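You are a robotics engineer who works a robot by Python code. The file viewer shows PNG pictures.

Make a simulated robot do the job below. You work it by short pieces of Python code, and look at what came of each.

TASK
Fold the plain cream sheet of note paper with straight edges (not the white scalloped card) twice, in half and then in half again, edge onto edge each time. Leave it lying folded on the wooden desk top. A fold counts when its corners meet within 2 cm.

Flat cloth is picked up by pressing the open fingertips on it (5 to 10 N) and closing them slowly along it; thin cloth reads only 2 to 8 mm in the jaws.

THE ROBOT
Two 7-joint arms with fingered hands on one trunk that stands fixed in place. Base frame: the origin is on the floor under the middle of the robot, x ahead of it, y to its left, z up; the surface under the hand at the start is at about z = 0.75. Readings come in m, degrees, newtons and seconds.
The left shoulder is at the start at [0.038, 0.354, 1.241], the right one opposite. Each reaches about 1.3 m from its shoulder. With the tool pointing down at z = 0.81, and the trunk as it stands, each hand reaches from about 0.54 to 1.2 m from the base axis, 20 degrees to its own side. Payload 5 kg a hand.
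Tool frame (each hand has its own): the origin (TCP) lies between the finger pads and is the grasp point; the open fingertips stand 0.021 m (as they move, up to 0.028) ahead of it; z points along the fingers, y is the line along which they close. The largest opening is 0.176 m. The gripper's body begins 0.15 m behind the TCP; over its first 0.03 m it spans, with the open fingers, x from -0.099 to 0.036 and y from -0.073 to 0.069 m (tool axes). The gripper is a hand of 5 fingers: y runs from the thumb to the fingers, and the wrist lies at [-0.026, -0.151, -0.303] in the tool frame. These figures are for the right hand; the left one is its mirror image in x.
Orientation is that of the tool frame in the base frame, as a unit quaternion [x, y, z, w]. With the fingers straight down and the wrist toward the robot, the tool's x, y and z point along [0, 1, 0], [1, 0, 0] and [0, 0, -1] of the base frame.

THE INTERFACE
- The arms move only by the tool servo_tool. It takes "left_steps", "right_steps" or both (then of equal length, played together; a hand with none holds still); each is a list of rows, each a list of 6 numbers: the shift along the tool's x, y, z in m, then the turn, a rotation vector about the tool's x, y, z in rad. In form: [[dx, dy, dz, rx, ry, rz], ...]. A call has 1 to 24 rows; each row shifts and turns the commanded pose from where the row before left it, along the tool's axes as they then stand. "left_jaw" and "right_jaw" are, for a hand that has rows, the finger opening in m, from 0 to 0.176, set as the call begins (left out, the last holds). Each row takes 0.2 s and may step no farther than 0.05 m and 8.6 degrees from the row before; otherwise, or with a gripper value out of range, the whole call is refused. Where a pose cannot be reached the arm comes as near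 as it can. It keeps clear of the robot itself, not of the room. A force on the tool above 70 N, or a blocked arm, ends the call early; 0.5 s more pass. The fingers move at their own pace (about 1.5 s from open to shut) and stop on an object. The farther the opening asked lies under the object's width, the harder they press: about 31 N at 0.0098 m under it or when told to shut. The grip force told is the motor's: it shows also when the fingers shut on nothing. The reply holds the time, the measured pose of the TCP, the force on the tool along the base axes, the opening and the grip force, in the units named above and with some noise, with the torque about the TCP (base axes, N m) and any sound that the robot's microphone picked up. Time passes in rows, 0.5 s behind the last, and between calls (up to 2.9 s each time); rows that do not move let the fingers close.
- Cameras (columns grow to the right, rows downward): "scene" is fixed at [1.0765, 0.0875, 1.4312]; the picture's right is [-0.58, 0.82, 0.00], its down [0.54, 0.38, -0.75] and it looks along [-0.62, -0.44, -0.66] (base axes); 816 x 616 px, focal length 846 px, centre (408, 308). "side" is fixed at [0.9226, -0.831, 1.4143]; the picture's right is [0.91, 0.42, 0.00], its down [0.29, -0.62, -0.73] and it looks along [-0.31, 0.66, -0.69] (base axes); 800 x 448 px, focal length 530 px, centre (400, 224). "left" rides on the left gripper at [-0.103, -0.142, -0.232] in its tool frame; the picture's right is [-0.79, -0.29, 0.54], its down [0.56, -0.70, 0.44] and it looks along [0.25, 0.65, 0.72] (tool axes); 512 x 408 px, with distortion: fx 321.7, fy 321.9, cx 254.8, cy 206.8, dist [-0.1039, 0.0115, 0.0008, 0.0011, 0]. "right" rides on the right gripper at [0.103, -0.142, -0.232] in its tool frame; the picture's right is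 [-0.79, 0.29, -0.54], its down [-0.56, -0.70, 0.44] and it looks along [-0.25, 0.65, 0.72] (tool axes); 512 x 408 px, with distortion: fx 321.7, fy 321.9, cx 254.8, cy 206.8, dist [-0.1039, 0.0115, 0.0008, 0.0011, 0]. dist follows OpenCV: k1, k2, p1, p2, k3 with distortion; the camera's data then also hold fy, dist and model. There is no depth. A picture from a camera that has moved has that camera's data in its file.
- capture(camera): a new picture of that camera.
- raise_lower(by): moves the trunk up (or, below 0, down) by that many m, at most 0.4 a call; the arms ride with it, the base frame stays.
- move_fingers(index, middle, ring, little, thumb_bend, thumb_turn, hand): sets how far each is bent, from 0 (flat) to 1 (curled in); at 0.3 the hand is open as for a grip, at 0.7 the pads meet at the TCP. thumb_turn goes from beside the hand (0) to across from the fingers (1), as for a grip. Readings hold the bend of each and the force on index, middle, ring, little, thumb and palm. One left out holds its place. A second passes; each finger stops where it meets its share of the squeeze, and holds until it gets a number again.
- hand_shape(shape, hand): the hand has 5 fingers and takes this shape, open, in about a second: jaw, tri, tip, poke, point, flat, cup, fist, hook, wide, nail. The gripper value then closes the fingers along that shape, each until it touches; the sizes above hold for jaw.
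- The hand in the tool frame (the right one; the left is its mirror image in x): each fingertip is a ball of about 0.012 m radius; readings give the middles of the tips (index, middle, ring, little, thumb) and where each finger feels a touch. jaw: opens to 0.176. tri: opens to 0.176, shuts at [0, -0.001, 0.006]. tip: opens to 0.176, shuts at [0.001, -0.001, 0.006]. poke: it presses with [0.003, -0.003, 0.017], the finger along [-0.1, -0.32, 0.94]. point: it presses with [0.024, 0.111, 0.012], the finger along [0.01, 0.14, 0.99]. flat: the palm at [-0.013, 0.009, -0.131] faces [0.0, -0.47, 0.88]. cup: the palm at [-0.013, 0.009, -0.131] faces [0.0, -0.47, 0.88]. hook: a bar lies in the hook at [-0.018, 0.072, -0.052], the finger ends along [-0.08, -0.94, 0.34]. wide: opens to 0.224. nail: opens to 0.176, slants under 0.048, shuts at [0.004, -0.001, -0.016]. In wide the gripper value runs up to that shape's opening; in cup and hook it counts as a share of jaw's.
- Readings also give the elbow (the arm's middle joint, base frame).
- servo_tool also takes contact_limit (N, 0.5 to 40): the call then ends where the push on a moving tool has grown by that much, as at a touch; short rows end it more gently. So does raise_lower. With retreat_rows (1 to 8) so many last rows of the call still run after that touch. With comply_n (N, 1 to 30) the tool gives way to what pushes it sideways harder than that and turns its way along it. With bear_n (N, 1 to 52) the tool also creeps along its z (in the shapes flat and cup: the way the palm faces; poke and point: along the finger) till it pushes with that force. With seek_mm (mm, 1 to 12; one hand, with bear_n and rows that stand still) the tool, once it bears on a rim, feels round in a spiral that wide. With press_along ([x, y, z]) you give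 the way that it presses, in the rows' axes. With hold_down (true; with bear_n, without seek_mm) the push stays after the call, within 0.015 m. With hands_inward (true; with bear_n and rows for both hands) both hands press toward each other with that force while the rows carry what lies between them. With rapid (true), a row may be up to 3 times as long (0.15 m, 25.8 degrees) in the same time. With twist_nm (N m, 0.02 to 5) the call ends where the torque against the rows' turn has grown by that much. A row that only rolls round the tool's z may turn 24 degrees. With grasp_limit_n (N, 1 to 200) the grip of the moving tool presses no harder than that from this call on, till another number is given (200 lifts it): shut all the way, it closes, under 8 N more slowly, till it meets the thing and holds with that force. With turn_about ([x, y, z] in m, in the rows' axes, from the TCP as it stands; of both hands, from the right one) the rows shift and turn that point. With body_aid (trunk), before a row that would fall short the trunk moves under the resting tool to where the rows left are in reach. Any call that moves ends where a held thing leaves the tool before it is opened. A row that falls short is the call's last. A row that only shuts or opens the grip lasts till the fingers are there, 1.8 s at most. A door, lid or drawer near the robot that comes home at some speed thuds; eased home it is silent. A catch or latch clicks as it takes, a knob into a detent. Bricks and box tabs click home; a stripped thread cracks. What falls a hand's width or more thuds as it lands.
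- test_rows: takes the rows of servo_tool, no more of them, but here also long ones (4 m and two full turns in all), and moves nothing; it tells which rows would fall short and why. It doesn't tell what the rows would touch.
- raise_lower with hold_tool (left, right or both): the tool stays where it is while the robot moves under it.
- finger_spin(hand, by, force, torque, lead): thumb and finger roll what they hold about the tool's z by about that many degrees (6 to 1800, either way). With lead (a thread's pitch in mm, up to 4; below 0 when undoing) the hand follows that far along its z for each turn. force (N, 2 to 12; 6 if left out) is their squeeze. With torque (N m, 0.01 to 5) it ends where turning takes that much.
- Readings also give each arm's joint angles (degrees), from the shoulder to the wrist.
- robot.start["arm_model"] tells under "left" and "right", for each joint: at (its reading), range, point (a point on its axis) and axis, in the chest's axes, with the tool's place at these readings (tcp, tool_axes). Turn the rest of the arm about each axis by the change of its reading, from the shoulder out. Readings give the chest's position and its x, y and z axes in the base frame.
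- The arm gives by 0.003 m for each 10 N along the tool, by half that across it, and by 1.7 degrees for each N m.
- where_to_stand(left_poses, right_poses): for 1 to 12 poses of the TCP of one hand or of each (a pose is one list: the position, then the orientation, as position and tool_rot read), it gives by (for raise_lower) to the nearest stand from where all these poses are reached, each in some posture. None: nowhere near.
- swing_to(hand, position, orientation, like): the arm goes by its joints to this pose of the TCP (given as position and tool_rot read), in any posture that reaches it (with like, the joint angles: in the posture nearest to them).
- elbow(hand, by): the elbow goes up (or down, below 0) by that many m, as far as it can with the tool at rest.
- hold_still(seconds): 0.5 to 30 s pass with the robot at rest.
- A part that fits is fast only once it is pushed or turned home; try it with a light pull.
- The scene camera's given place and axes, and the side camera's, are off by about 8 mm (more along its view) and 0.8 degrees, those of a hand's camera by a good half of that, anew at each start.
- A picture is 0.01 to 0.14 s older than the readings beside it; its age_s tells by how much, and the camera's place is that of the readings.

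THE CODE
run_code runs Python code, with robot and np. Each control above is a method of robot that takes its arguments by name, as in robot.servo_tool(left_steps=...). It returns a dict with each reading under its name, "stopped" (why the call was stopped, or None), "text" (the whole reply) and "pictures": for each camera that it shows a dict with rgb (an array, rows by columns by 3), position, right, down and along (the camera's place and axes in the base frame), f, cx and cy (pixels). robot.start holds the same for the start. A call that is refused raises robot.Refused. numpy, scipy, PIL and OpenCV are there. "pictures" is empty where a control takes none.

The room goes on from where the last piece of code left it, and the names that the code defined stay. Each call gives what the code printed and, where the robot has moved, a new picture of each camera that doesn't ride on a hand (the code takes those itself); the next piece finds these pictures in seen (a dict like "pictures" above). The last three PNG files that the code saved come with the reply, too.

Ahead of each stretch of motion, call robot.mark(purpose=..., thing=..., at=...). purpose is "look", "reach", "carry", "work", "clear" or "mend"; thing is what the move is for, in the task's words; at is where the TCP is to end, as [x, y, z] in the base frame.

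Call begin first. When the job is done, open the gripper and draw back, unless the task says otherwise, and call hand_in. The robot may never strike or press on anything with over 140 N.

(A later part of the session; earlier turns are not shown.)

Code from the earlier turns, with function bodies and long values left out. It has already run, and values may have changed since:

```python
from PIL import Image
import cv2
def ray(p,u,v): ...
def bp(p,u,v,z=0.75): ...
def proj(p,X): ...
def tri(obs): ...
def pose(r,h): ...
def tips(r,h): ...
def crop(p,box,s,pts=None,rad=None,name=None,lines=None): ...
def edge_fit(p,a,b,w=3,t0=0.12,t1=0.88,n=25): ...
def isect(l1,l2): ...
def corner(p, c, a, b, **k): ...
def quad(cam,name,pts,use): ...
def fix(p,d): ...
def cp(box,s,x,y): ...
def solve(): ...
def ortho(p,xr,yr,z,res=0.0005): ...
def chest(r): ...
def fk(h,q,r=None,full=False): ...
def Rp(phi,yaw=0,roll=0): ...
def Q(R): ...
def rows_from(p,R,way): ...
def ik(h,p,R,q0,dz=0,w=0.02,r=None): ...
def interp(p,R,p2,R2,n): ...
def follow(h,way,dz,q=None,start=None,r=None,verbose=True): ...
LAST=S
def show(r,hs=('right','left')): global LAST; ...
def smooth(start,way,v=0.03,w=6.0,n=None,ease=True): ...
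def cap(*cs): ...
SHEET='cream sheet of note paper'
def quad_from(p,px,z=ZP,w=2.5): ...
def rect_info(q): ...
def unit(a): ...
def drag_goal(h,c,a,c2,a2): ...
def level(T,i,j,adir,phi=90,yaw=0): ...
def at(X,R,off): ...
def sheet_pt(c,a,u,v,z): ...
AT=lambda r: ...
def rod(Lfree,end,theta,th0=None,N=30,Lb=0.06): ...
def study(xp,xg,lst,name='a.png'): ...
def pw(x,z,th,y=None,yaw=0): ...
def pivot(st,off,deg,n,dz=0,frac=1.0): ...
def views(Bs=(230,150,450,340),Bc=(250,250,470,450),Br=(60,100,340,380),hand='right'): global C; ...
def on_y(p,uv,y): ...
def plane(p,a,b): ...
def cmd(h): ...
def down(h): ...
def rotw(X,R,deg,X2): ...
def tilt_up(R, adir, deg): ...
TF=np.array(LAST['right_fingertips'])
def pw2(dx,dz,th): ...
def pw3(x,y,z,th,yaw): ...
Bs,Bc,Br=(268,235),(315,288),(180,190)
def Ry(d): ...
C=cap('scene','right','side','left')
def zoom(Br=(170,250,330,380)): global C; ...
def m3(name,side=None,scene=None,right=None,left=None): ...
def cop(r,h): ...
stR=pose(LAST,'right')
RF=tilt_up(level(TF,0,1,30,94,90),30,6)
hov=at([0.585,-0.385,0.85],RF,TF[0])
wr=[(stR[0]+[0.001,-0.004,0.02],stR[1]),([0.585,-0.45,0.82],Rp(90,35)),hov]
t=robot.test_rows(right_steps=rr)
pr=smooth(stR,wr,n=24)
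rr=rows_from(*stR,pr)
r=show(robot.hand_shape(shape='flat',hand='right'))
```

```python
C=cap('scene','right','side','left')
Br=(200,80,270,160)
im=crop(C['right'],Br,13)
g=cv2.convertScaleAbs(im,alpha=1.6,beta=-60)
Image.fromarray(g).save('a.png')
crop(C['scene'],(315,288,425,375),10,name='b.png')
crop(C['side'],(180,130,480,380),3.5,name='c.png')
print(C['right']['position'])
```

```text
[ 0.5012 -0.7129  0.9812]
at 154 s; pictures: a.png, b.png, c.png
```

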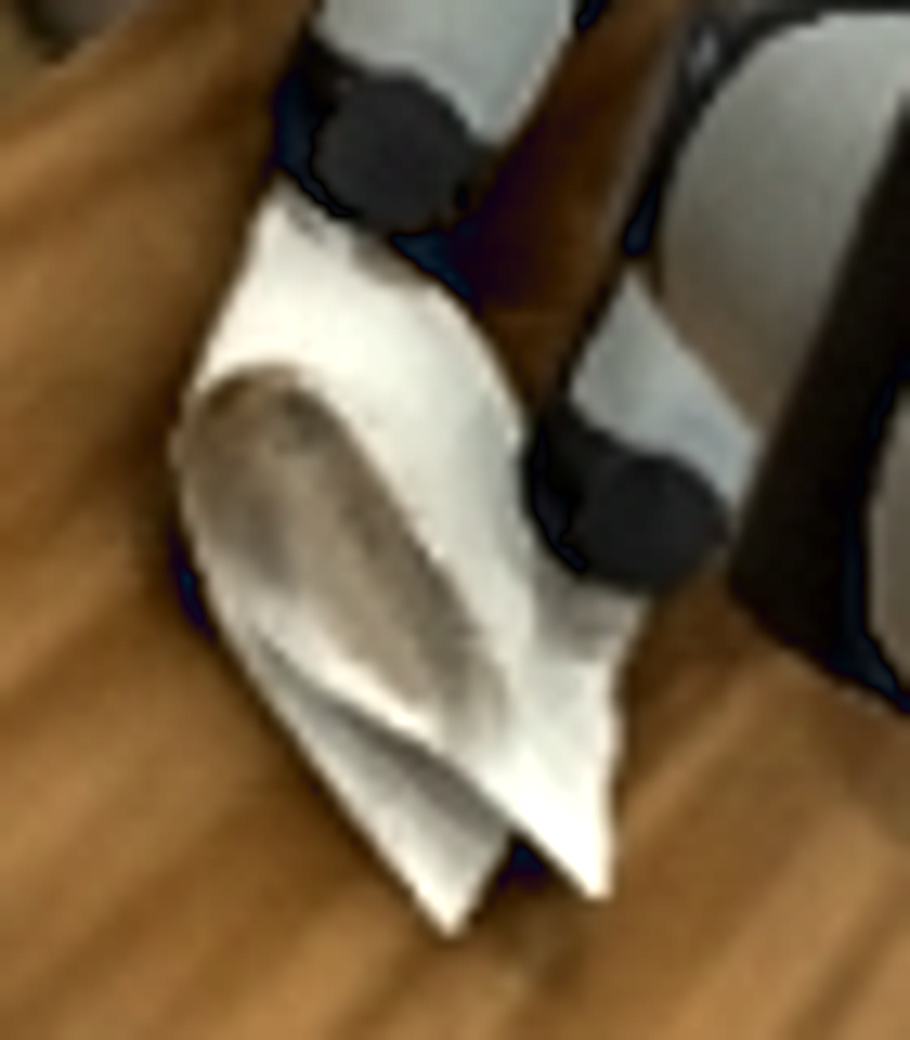

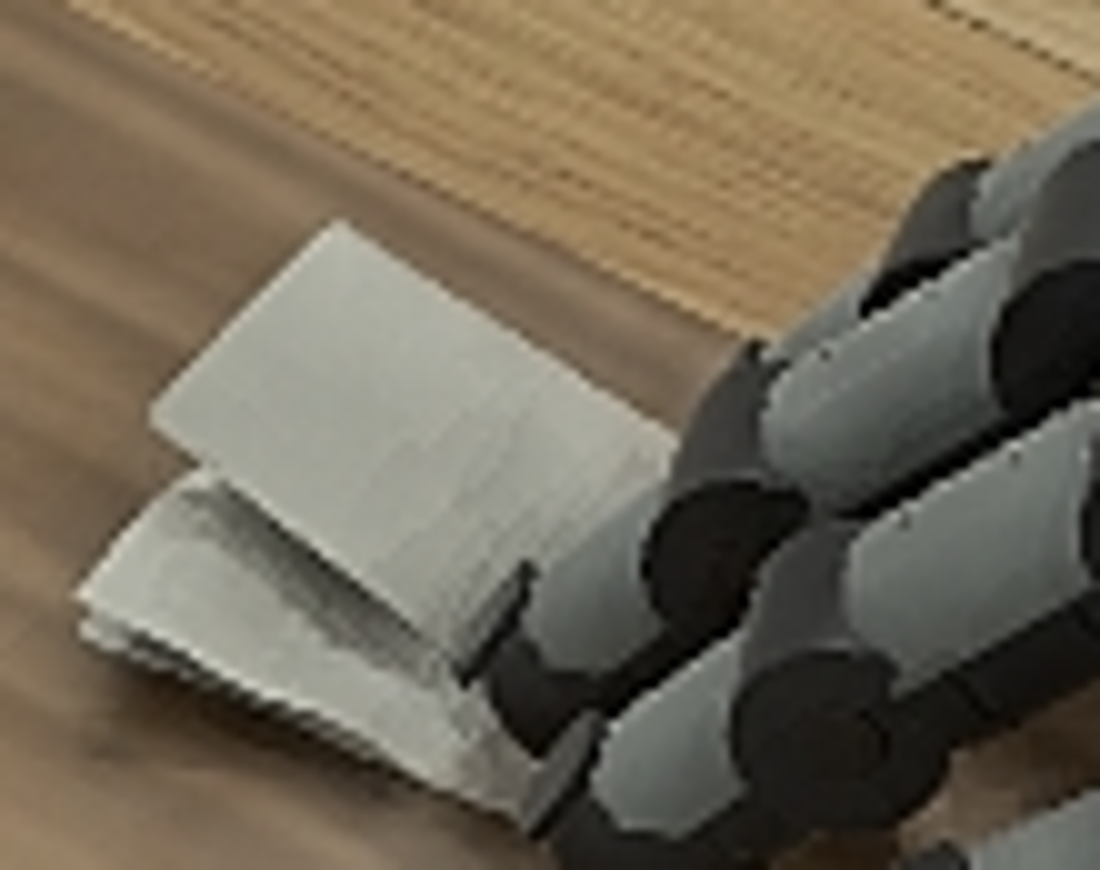

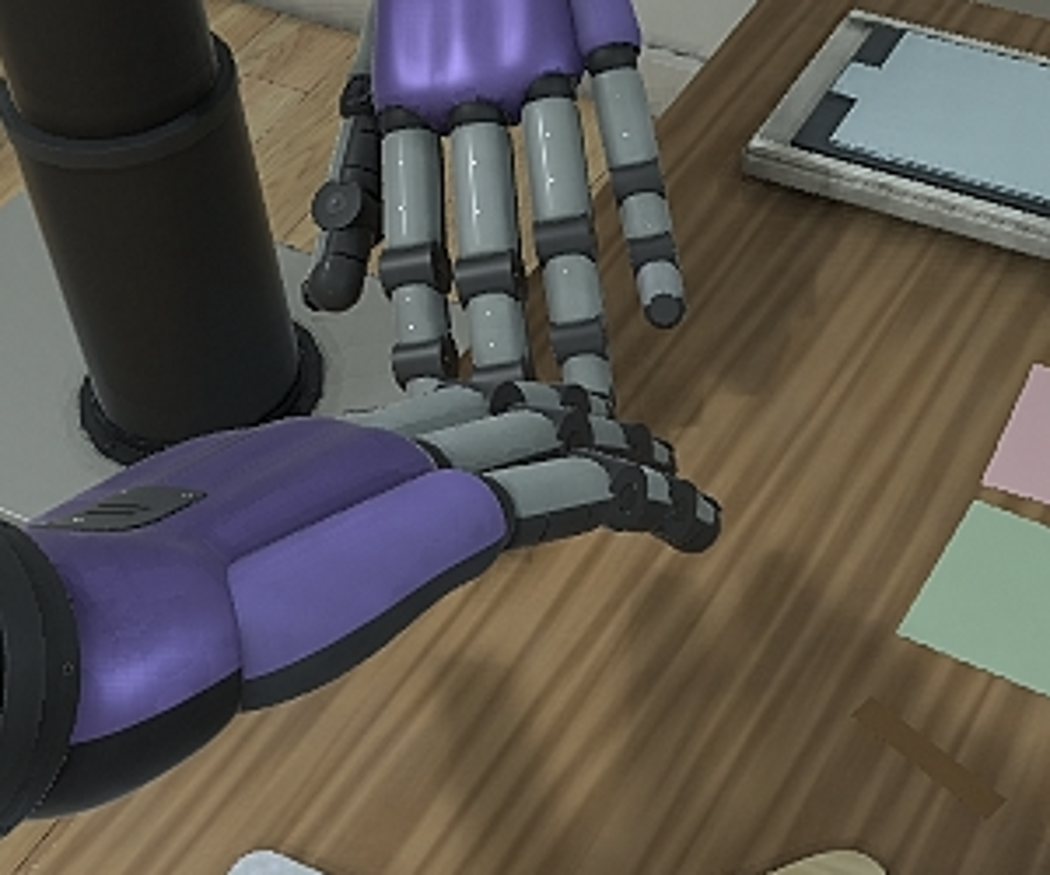

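```python
def t2(name,sc,rt,Br=(200,80),s=13):
    X,e=tri([(C['scene'],*cp((315,288),10,*sc)),(C['right'],*cp(Br,s,*rt))]);print(name,X,np.round(e,4));return X
c1=t2('c1',(80,635),(450,938))
c2=t2('c2',(75,598),(607,897))
for rt in [(500,660),(510,700),(505,740),(480,620)]:
    t2('flapR'+str(rt),(152,415),rt)
# epipolar line of flap corner into right cam
pts=[bp(C['scene'],*cp((315,288),10,152,415),z) for z in np.arange(0.76,0.79,0.003)]
pts2=[bp(C['scene'],*cp((315,288),10,338,222),z) for z in np.arange(0.755,0.785,0.003)]
print(np.round(pts,4));print(np.round(pts2,4))
crop(C['right'],(200,80,270,160),13,pts=np.array(pts+pts2),name='a.png')
```

```text
c1 [ 0.5772 -0.3817  0.7514] [0.0001 0.0001]
c2 [ 0.5826 -0.3763  0.7651] [0.0004 0.0004]
flapR(500, 660) [ 0.5583 -0.3826  0.773 ] [0.0022 0.0022]
flapR(510, 700) [ 0.5602 -0.3829  0.7728] [0.0003 0.0003]
flapR(505, 740) [ 0.5614 -0.3839  0.7717] [0.0015 0.0015]
flapR(480, 620) [ 0.5558 -0.3827  0.7726] [0.004 0.004]
[[ 0.5505 -0.3921  0.76  ]
 [ 0.5528 -0.3899  0.763 ]
 [ 0.5552 -0.3878  0.766 ]
 [ 0.5576 -0.3856  0.769 ]
 [ 0.56   -0.3835  0.772 ]
 [ 0.5623 -0.3813  0.775 ]
 [ 0.5647 -0.3792  0.778 ]
 [ 0.5671 -0.377   0.781 ]
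 [ 0.5695 -0.3749  0.784 ]
 [ 0.5718 -0.3727  0.787 ]
 [ 0.5742 -0.3706  0.79  ]]
[[ 0.5071 -0.399   0.755 ]
 [ 0.5097 -0.3968  0.758 ]
 [ 0.5122 -0.3946  0.761 ]
 [ 0.5148 -0.3925  0.764 ]
 [ 0.5173 -0.3903  0.767 ]
 [ 0.5199 -0.3881  0.77  ]
 [ 0.5224 -0.386   0.773 ]
 [ 0.525  -0.3838  0.776 ]
 [ 0.5275 -0.3816  0.779 ]
 [ 0.5301 -0.3795  0.782 ]
 [ 0.5326 -0.3773  0.785 ]]
at 154 s; pictures: a.png
```

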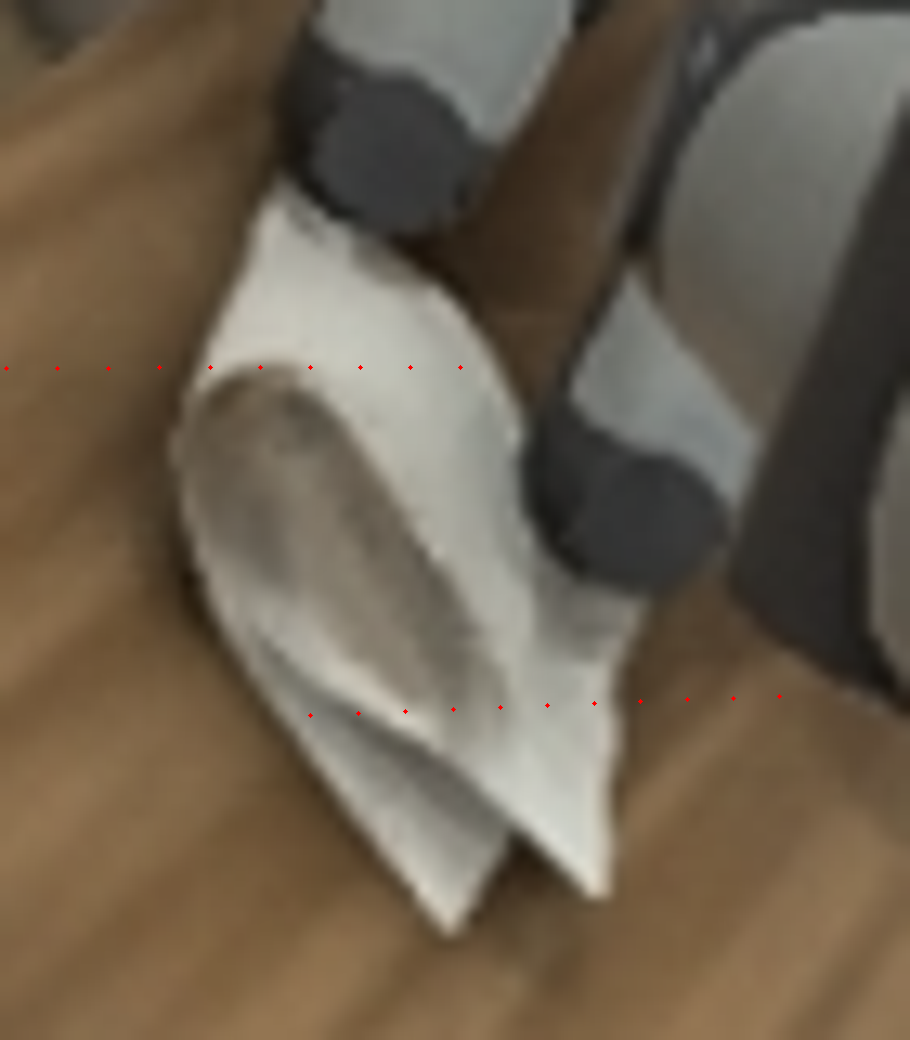

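```python
pl,Rl=cmd('left')
pr,Rr=pose(LAST,'right')
print(RF@(np.array(TF[1])-np.array(TF[0])))
X=np.array([0.5755,-0.3665,0.7665])
way=smooth((pr,Rr),[at(X+[0.002,-0.002,0.025],RF,TF[0]),at(X,RF,TF[0])],v=0.014,w=5)
n=len(way);print(n)
wl=[(pl+np.array([0,0,-0.0015])*(i+1)/n,Rl) for i in range(n)]
robot.mark(purpose='mend',thing=SHEET,at=[float(v) for v in way[-1][0]])
r=show(robot.servo_tool(right_steps=rows_from(pr,Rr,way),left_steps=rows_from(pl,Rl,wl)))
C=cap('scene','right','side','left')
crop(C['scene'],(315,288,425,375),10,name='a.png')
uv=proj(C['right'],np.array([0.55,-0.37,0.76]))[0];print(uv)
Br=(int(uv[0])-55,int(uv[1])-55)
crop(C['right'],(*Br,Br[0]+110,Br[1]+110),9,name='b.png')
```

```text
left cmd-meas [0.0018 0.0005 0.0022] [1.39 0.17 0.29] fit 0.0007
[0.0369 0.0213 0.0045]
8
t 155.7 stopped None
right [ 0.6354 -0.5311  0.7234] z [ 0.295  0.082 -0.952] y [-0.143  0.989  0.04 ] F [-0.1, 1.1, -0.5] w 0.0001 g 0.1 ff [0.1, 0.0, 0.0, 0.0, 0.0, 0.0]
   tips [[0.58, -0.3705, 0.7644], [0.6166, -0.3482, 0.7695], [0.6517, -0.3588, 0.7876], [0.689, -0.3937, 0.8178], [0.5301, -0.4492, 0.7834]] bend [0.0, 0.0, 0.0, 0.0, 0.7, 0.0] q [18.4, 55.9, -34.9, 81.0, 103.6, -61.2, -110.9]
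left [ 0.4694 -0.1628  0.7183] z [ 0.202  0.044 -0.978] y [ 0.414 -0.909  0.044] F [0.5, -1.0, 2.5] w 0.1679 g 0.1 ff [0.1, 0.1, 0.0, 0.1, 0.0, 0.1]
   tips [[0.5121, -0.326, 0.7637], [0.5565, -0.3259, 0.7644], [0.5818, -0.2966, 0.7787], [0.5956, -0.2428, 0.8005], [0.4308, -0.2859, 0.7886]] bend [0.0, 0.0, 0.0, 0.01, 0.7, 0.0] q [31.6, 12.8, -82.3, 102.1, 7.9, -59.3, 20.1]
["left joints allow a turn about the tool's z of: [140.0, -90.0]", "right joints allow a turn about the tool's z of: [60.0, -170.0]"]
[288.3111 104.2674]
at 156 s; pictures: scene, side, a.png, b.png
```

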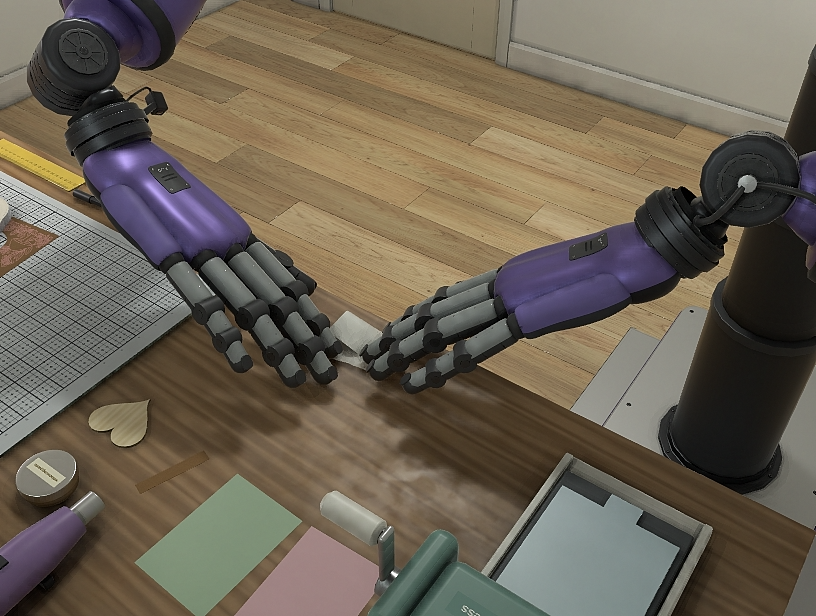

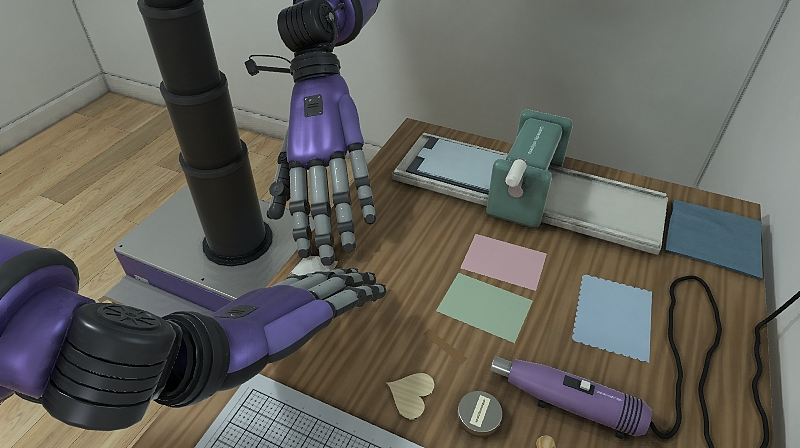

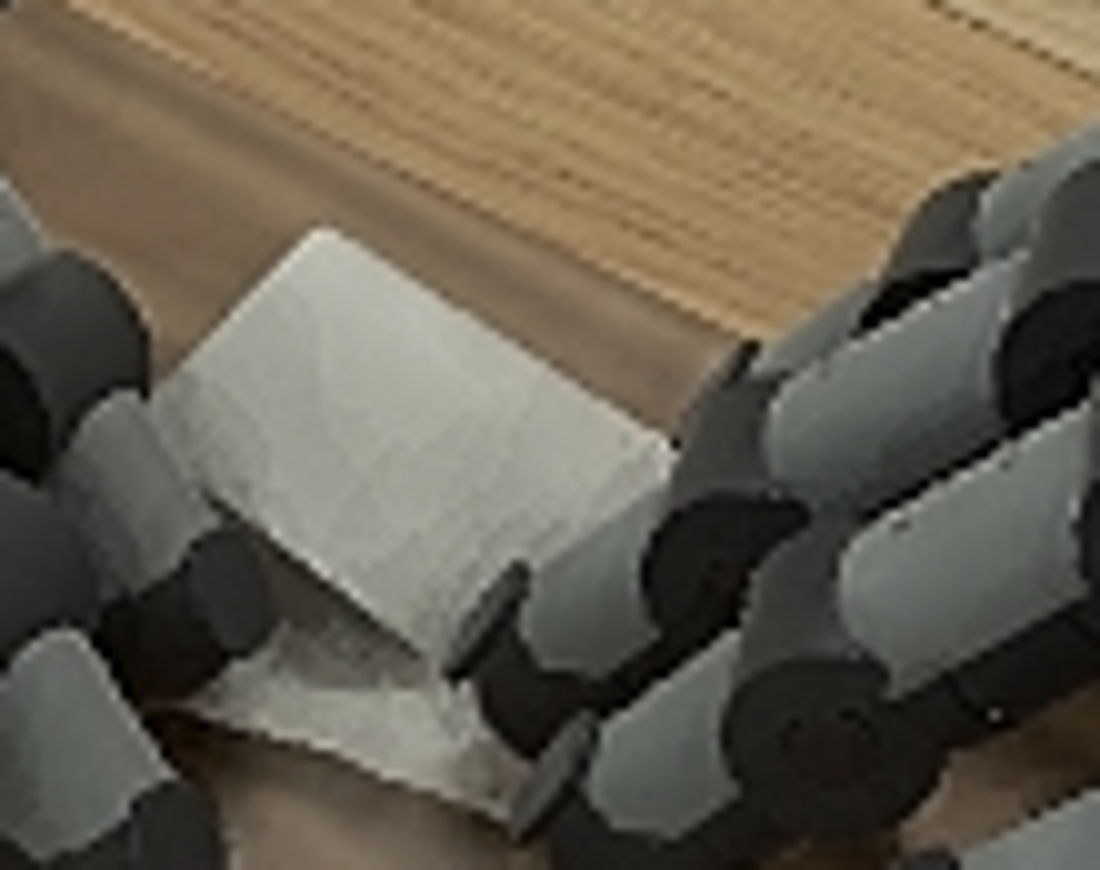

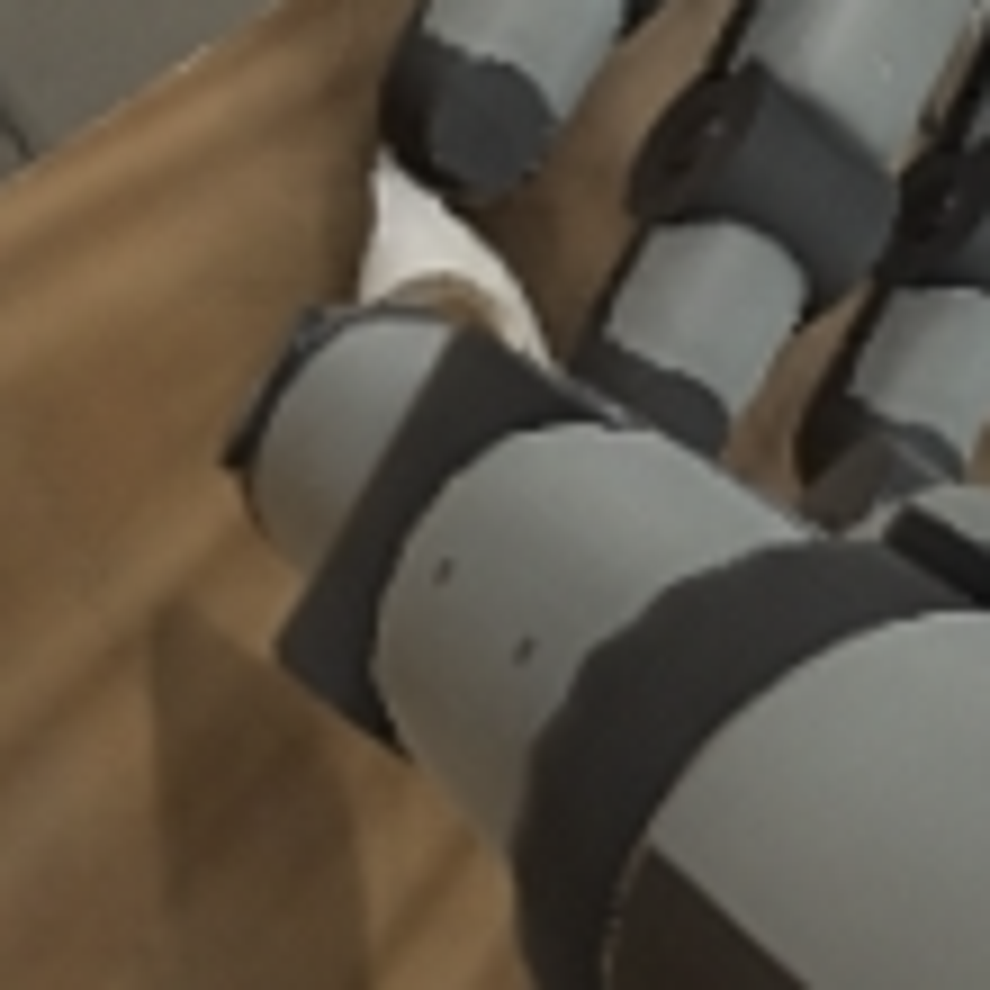

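```python
pr,Rr=cmd('right');print('cmd tip',pr+Rr@np.array(TF[0]))
pl,Rl=cmd('left');print('cmd left tips',pl+np.array(LAST['left_fingertips'])[:2]@Rl.T)
T=tips(LAST,'right');TLf=tips(LAST,'left')
pts=np.array([T[0],T[0]-[0,0,0.012],T[1],TLf[0],TLf[1],TLf[2]])
crop(C['scene'],(305,298,415,395),10,pts=pts,rad=0.012,name='a.png')
for uv in [(160,710),(330,750),(510,830)]:
    print([bp(C['scene'],*cp((315,288),10,*uv),z).round(4) for z in (0.751,0.755)])
crop(C['side'],(268,235,348,298),13,name='b.png')
```

```text
right cmd-meas [-0.0019  0.0009  0.0015] [-0.8   0.05 -0.32] fit 0.0009
cmd tip [ 0.5776 -0.3682  0.7641]
left cmd-meas [ 0.0013  0.0023 -0.0007] [1.78 0.11 0.46] fit 0.0004
cmd left tips [[ 0.5147 -0.3247  0.7578]
 [ 0.5591 -0.3242  0.7584]]
[array([ 0.5808, -0.3668,  0.751 ]), array([ 0.5838, -0.3641,  0.755 ])]
[array([ 0.5745, -0.3471,  0.751 ]), array([ 0.5775, -0.3445,  0.755 ])]
[array([ 0.5726, -0.3229,  0.751 ]), array([ 0.5756, -0.3205,  0.755 ])]
at 156 s; pictures: scene, side, a.png, b.png
```

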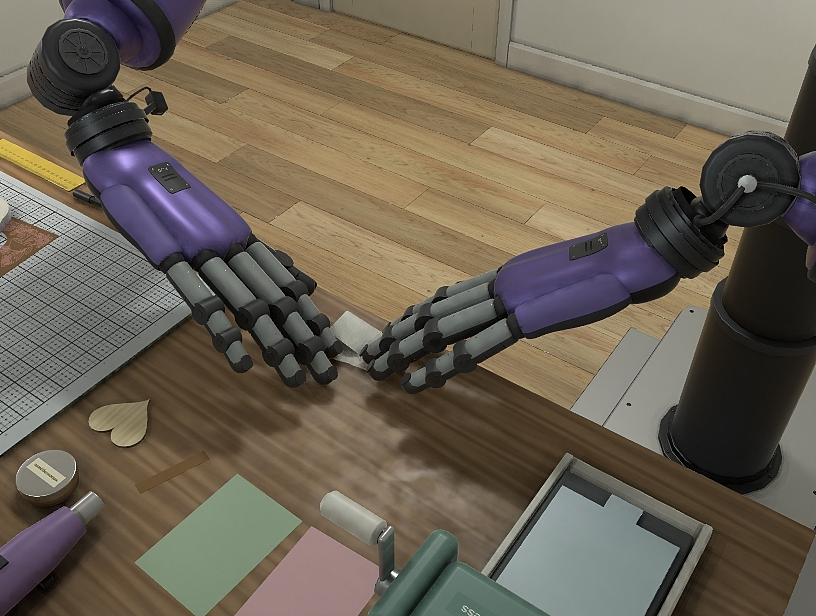

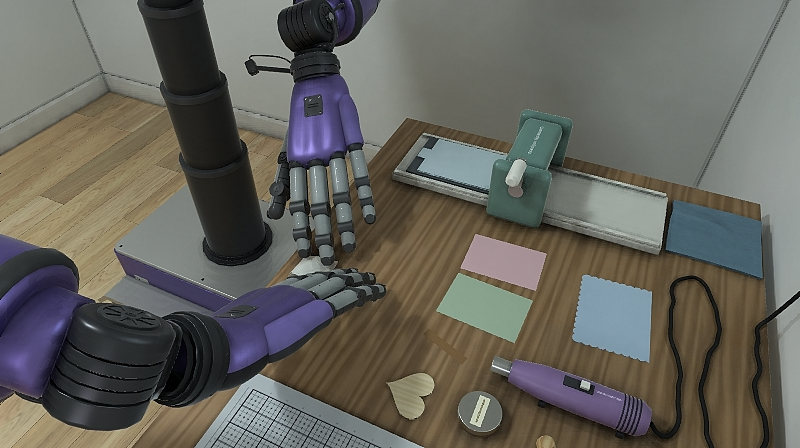

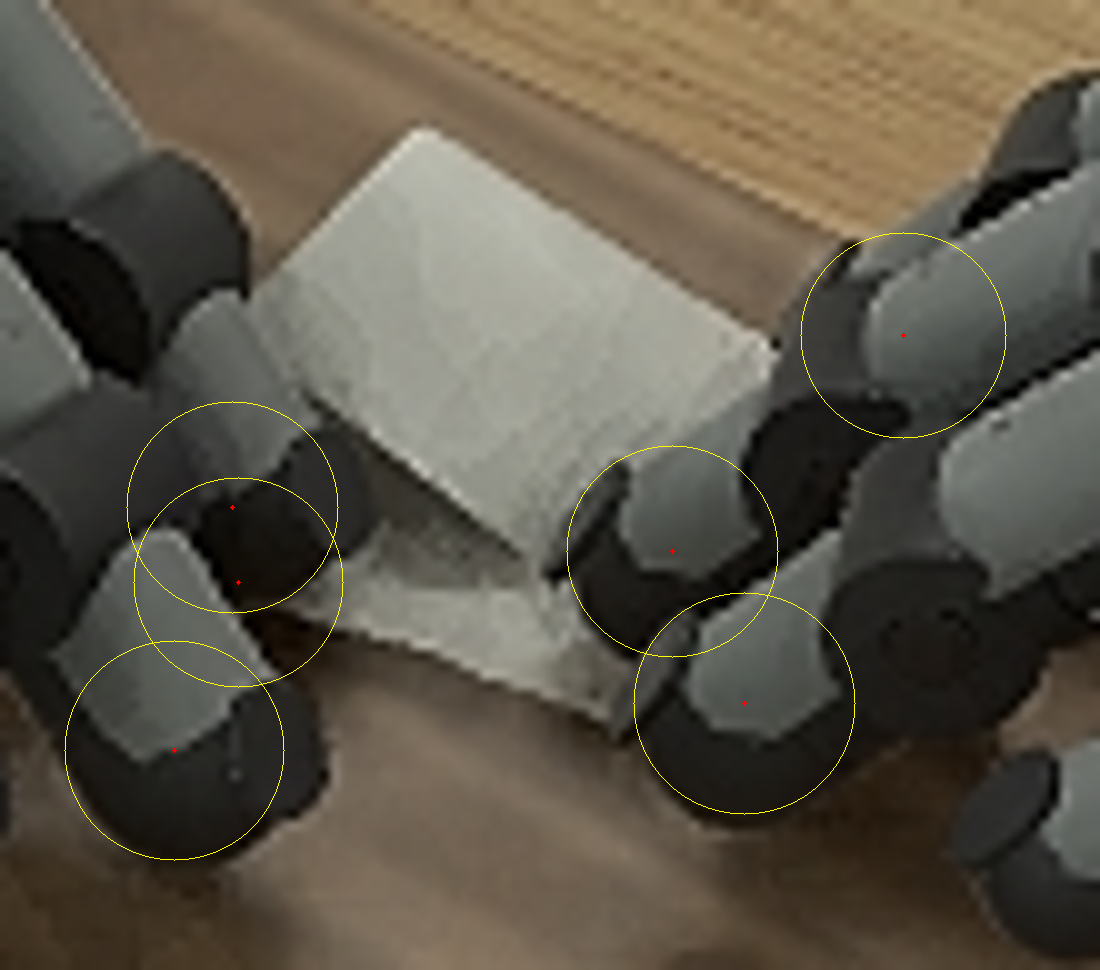

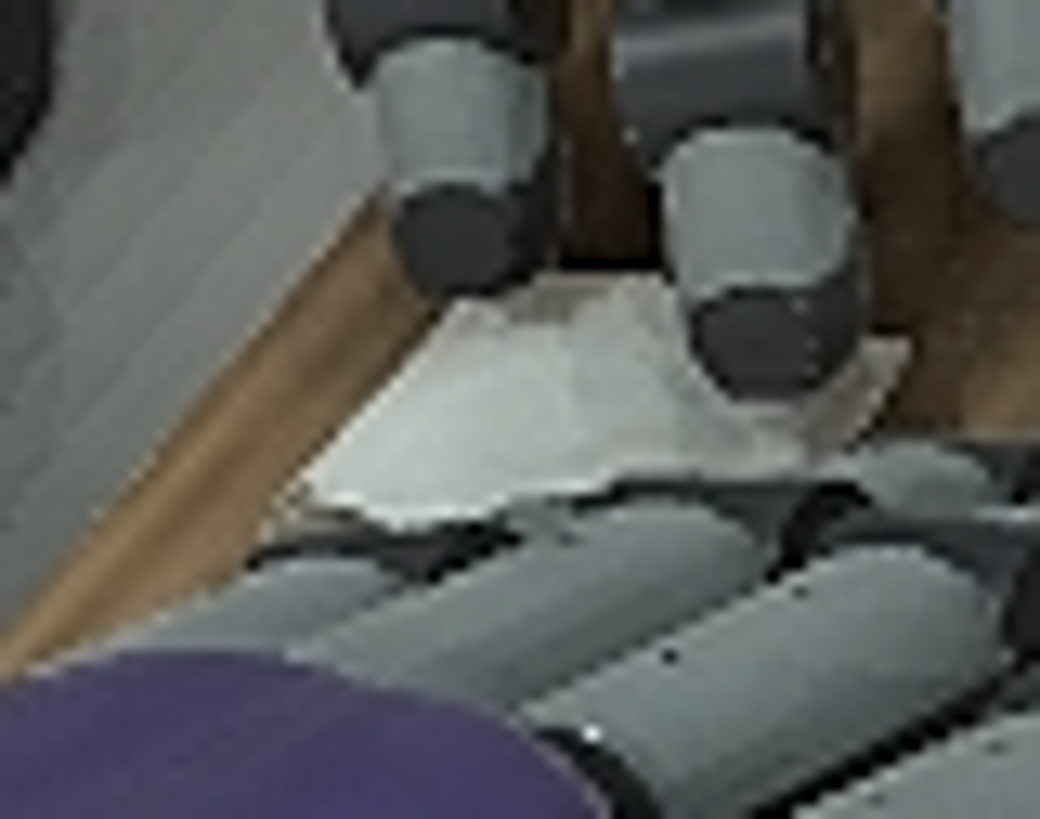

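```python
pr,Rr=cmd('right')
d0=np.array([-0.0015,0.0005,-0.003])
way=[(pr+d0*0.5,Rr),(pr+d0,Rr)]+[(pr+d0,Rr)]*5
d1=np.array([-0.007,-0.008,0])
for s in (0.1,0.25,0.45,0.65,0.85,1.0): way.append((pr+d0+d1*s,Rr))
robot.mark(purpose='mend',thing=SHEET,at=[float(v) for v in way[-1][0]])
r=show(robot.servo_tool(right_steps=rows_from(pr,Rr,way),bear_n=7,press_along=down('right')))
C=cap('scene','right','side','left')
T=tips(LAST,'right');TLf=tips(LAST,'left')
crop(C['scene'],(315,288,425,375),10,name='a.png')
crop(C['side'],(268,235,348,298),13,name='b.png')
uv=proj(C['right'],np.array([0.55,-0.37,0.76]))[0];print(uv)
Br=(int(uv[0])-55,int(uv[1])-55)
crop(C['right'],(*Br,Br[0]+110,Br[1]+110),9,name='c.png')
```

```text
right cmd-meas [-0.0019  0.0009  0.0015] [-0.8   0.05 -0.32] fit 0.0009
t 158.7 stopped None
right [ 0.6269 -0.535   0.7138] z [ 0.29   0.112 -0.95 ] y [-0.131  0.988  0.077] F [0.4, 1.3, 7.6] w 0.168 g 0.1 ff [0.3, 0.0, 0.0, 0.1, 0.0, 0.0]
   tips [[0.573, -0.375, 0.7625], [0.6107, -0.3537, 0.7666], [0.6457, -0.3654, 0.784], [0.6828, -0.4018, 0.8127], [0.5228, -0.4532, 0.7786]] bend [0.0, 0.0, 0.0, 0.0, 0.7, 0.0] q [17.1, 55.3, -33.7, 78.9, 106.0, -62.0, -113.4]
left [ 0.4692 -0.1625  0.7182] z [ 0.202  0.044 -0.978] y [ 0.414 -0.909  0.044] F [-1.4, -0.4, 2.2] w 0.0001 g 0.0 ff [0.0, 0.0, 0.1, 0.0, 0.0, 0.0]
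   tips [[0.512, -0.3258, 0.7636], [0.5549, -0.3258, 0.7638], [0.5816, -0.2963, 0.7786], [0.5954, -0.2425, 0.8004], [0.4306, -0.2856, 0.7885]] bend [0.0, 0.0, 0.0, 0.01, 0.7, 0.0] q [31.6, 12.8, -82.3, 102.1, 7.9, -59.2, 20.1]
["right joints allow a turn about the tool's z of: [60.0, -170.0]"]
[296.7223 103.594 ]
at 159 s; pictures: scene, side, a.png, b.png, c.png
```

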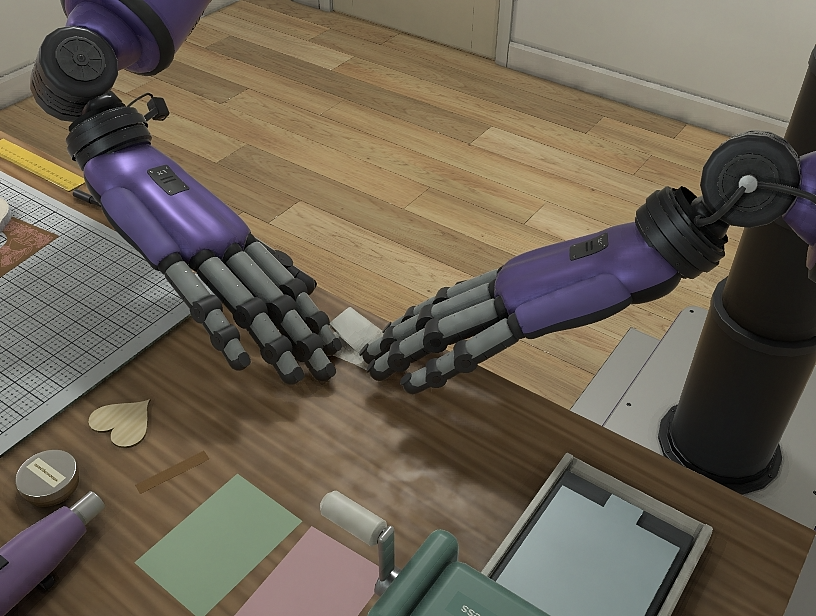

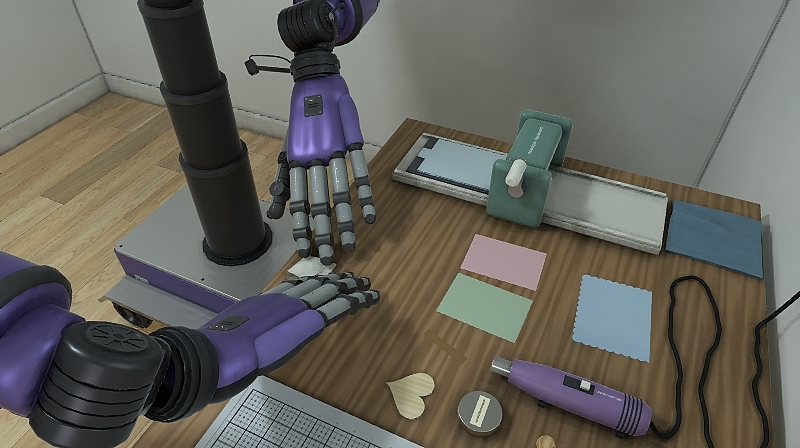

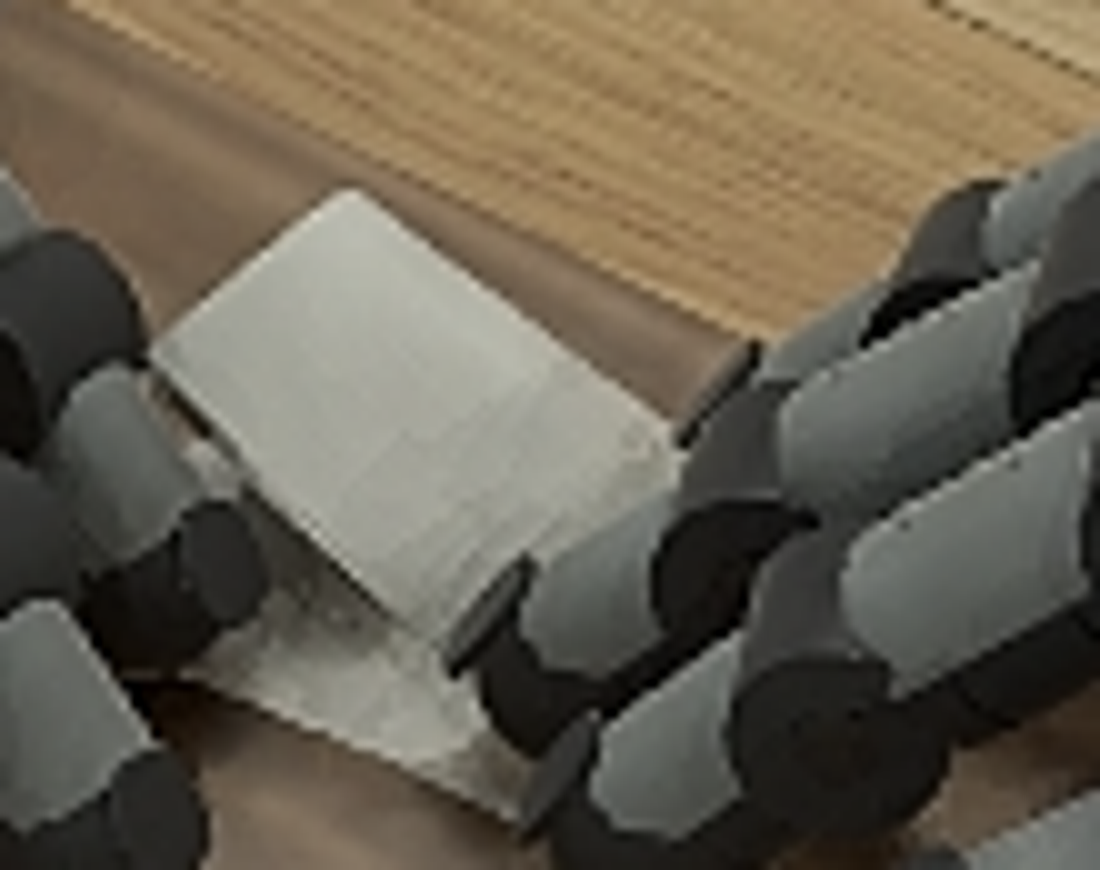

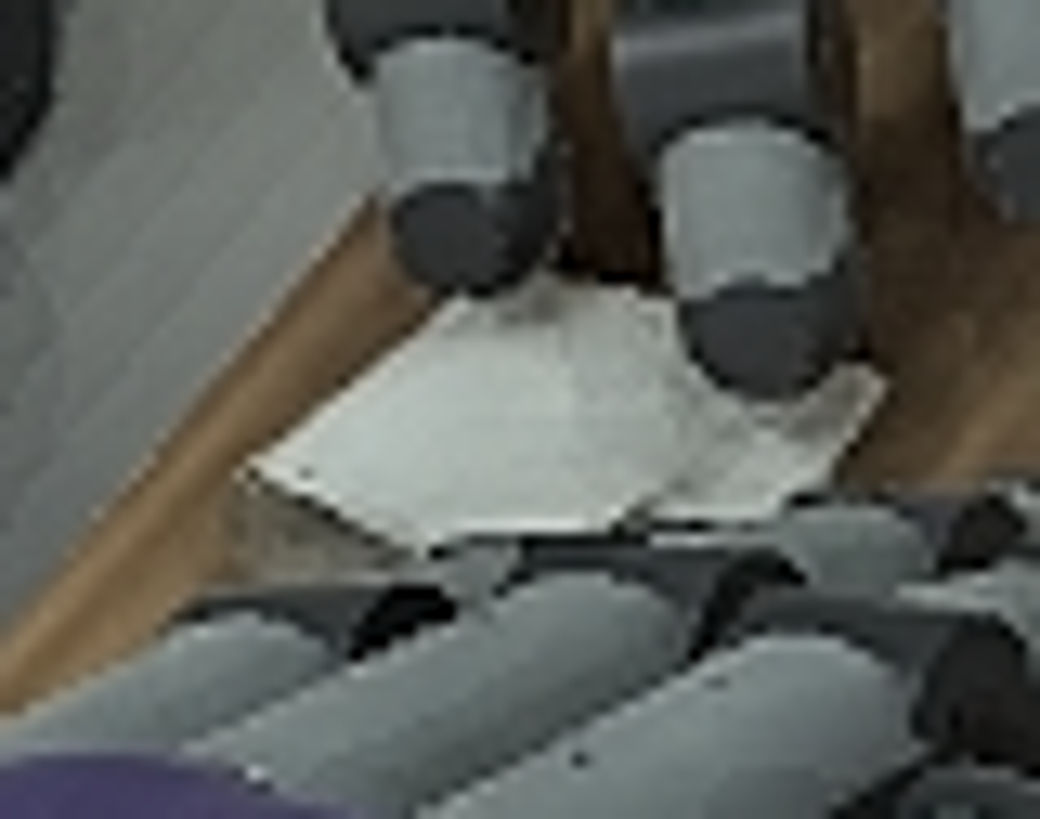

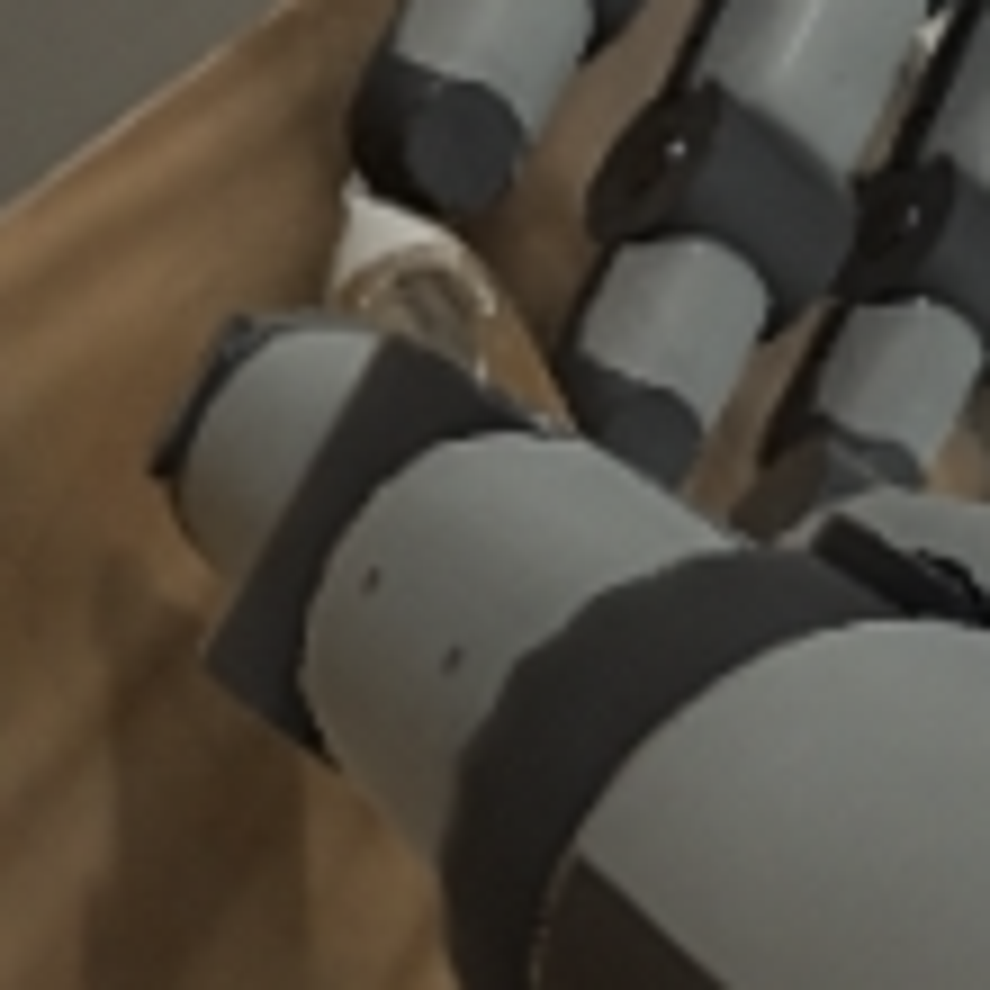

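```python
m3('noseR',side=(243,472),scene=(350,188))
m3('flapR',side=(425,550),scene=(152,355))
print('lower left corner',bp(C['side'],*cp(Bs,13,887,376),0.7515))
print('lower left corner before',bp(C['side'],*cp(Bs,13,911,338),0.7515))
for uv in [(190,680),(330,740),(430,785),(515,825)]:
    print([bp(C['scene'],*cp((315,288),10,*uv),z).round(4) for z in (0.751,0.754)])
print('flap edge')
for uv in [(152,355),(245,470),(245,490),(380,615),(430,650)]:
    print([bp(C['scene'],*cp((315,288),10,*uv),z).round(4) for z in (0.755,0.76,0.77,0.78)])
im=crop(C['scene'],(320,305,385,375),15)
Image.fromarray(cv2.convertScaleAbs(im,alpha=2.0,beta=-130)).save('a.png')
im=crop(C['side'],(280,248,345,288),16)
Image.fromarray(cv2.convertScaleAbs(im,alpha=2.0,beta=-190)).save('b.png')
```

```text
noseR [ 0.5199 -0.3858  0.7769] [0.0003 0.0003]
flapR [ 0.5504 -0.3883  0.7757] [0.0037 0.0037]
lower left corner [ 0.5702 -0.3195  0.7515]
lower left corner before [ 0.5698 -0.3124  0.7515]
[array([ 0.5751, -0.3671,  0.751 ]), array([ 0.5773, -0.365 ,  0.754 ])]
[array([ 0.5733, -0.3481,  0.751 ]), array([ 0.5755, -0.3462,  0.754 ])]
[array([ 0.5723, -0.3345,  0.751 ]), array([ 0.5746, -0.3326,  0.754 ])]
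[array([ 0.5717, -0.3229,  0.751 ]), array([ 0.5739, -0.3211,  0.754 ])]
flap edge
[array([ 0.5385, -0.4023,  0.755 ]), array([ 0.5425, -0.3986,  0.76  ]), array([ 0.5505, -0.3913,  0.77  ]), array([ 0.5586, -0.3841,  0.78  ])]
[array([ 0.5474, -0.381 ,  0.755 ]), array([ 0.5514, -0.3775,  0.76  ]), array([ 0.5593, -0.3705,  0.77  ]), array([ 0.5672, -0.3635,  0.78  ])]
[array([ 0.5501, -0.3788,  0.755 ]), array([ 0.554 , -0.3754,  0.76  ]), array([ 0.5619, -0.3684,  0.77  ]), array([ 0.5697, -0.3615,  0.78  ])]
[array([ 0.5572, -0.3533,  0.755 ]), array([ 0.5611, -0.35  ,  0.76  ]), array([ 0.5689, -0.3435,  0.77  ]), array([ 0.5766, -0.3369,  0.78  ])]
[array([ 0.5584, -0.3452,  0.755 ]), array([ 0.5622, -0.342 ,  0.76  ]), array([ 0.57  , -0.3355,  0.77  ]), array([ 0.5777, -0.3291,  0.78  ])]
at 159 s; pictures: a.png, b.png
```

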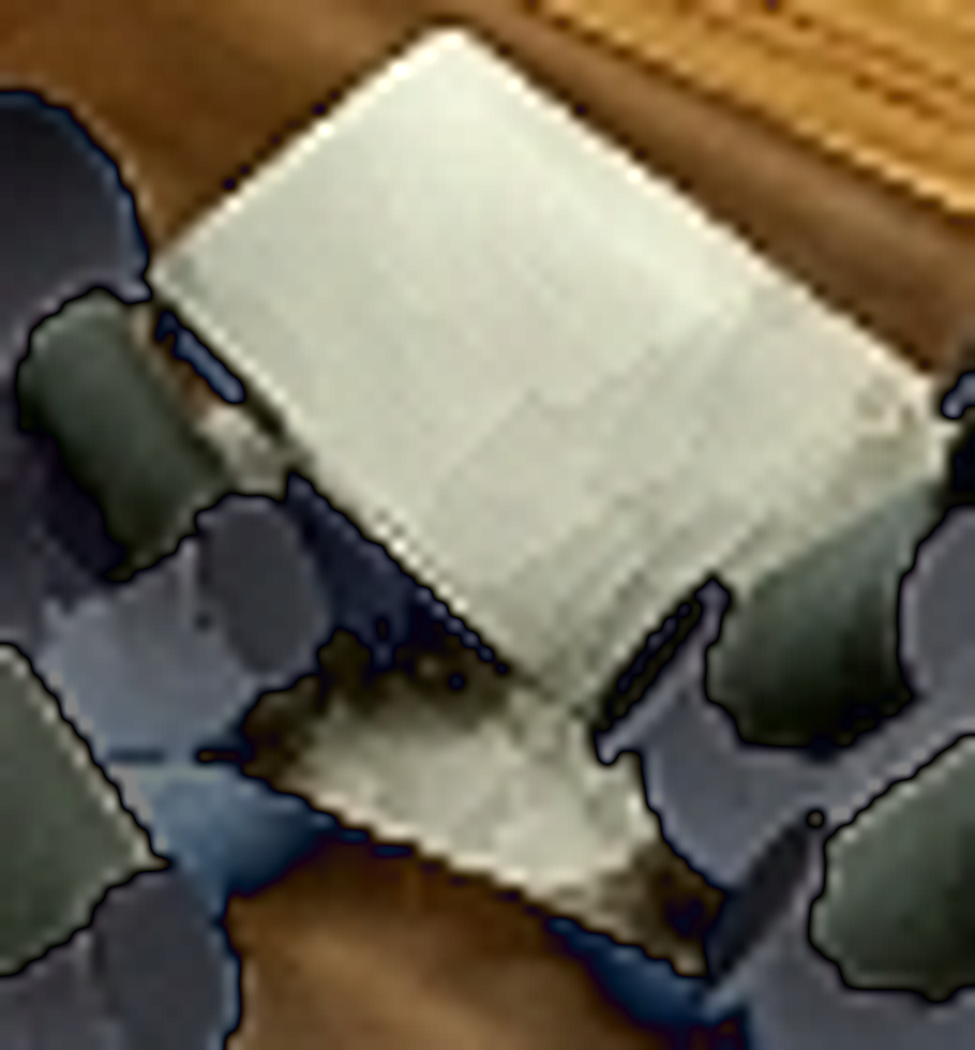

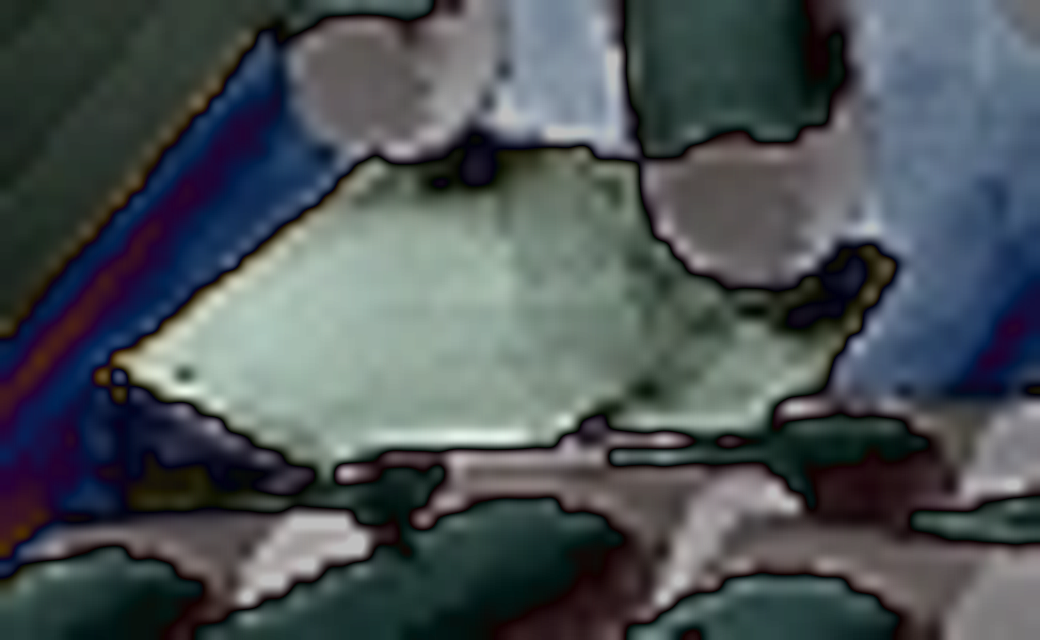

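```python
pts=[bp(C['scene'],*cp((315,288),10,152,355),z) for z in np.arange(0.765,0.796,0.003)]
print(np.round(pts,4))
crop(C['side'],(268,235,348,298),13,pts=np.array(pts),name='a.png')
Br2=(Br[0]+25,Br[1]+10)
im=crop(C['right'],(*Br2,Br2[0]+55,Br2[1]+50),18,pts=np.array(pts+[[0.5199,-0.3858,0.7769]]),name='b.png')
uv=proj(C['left'],np.array([0.55,-0.37,0.76]))[0];print(uv)
Bl=(int(uv[0])-45,int(uv[1])-45)
crop(C['left'],(*Bl,Bl[0]+90,Bl[1]+90),11,pts=np.array(pts+[[0.5199,-0.3858,0.7769]]),name='c.png')
```

```text
[[ 0.5465 -0.395   0.765 ]
 [ 0.5489 -0.3928  0.768 ]
 [ 0.5513 -0.3906  0.771 ]
 [ 0.5537 -0.3884  0.774 ]
 [ 0.5561 -0.3862  0.777 ]
 [ 0.5586 -0.3841  0.78  ]
 [ 0.561  -0.3819  0.783 ]
 [ 0.5634 -0.3797  0.786 ]
 [ 0.5658 -0.3775  0.789 ]
 [ 0.5682 -0.3753  0.792 ]
 [ 0.5706 -0.3732  0.795 ]]
[195.553 111.737]
at 159 s; pictures: a.png, b.png, c.png
```

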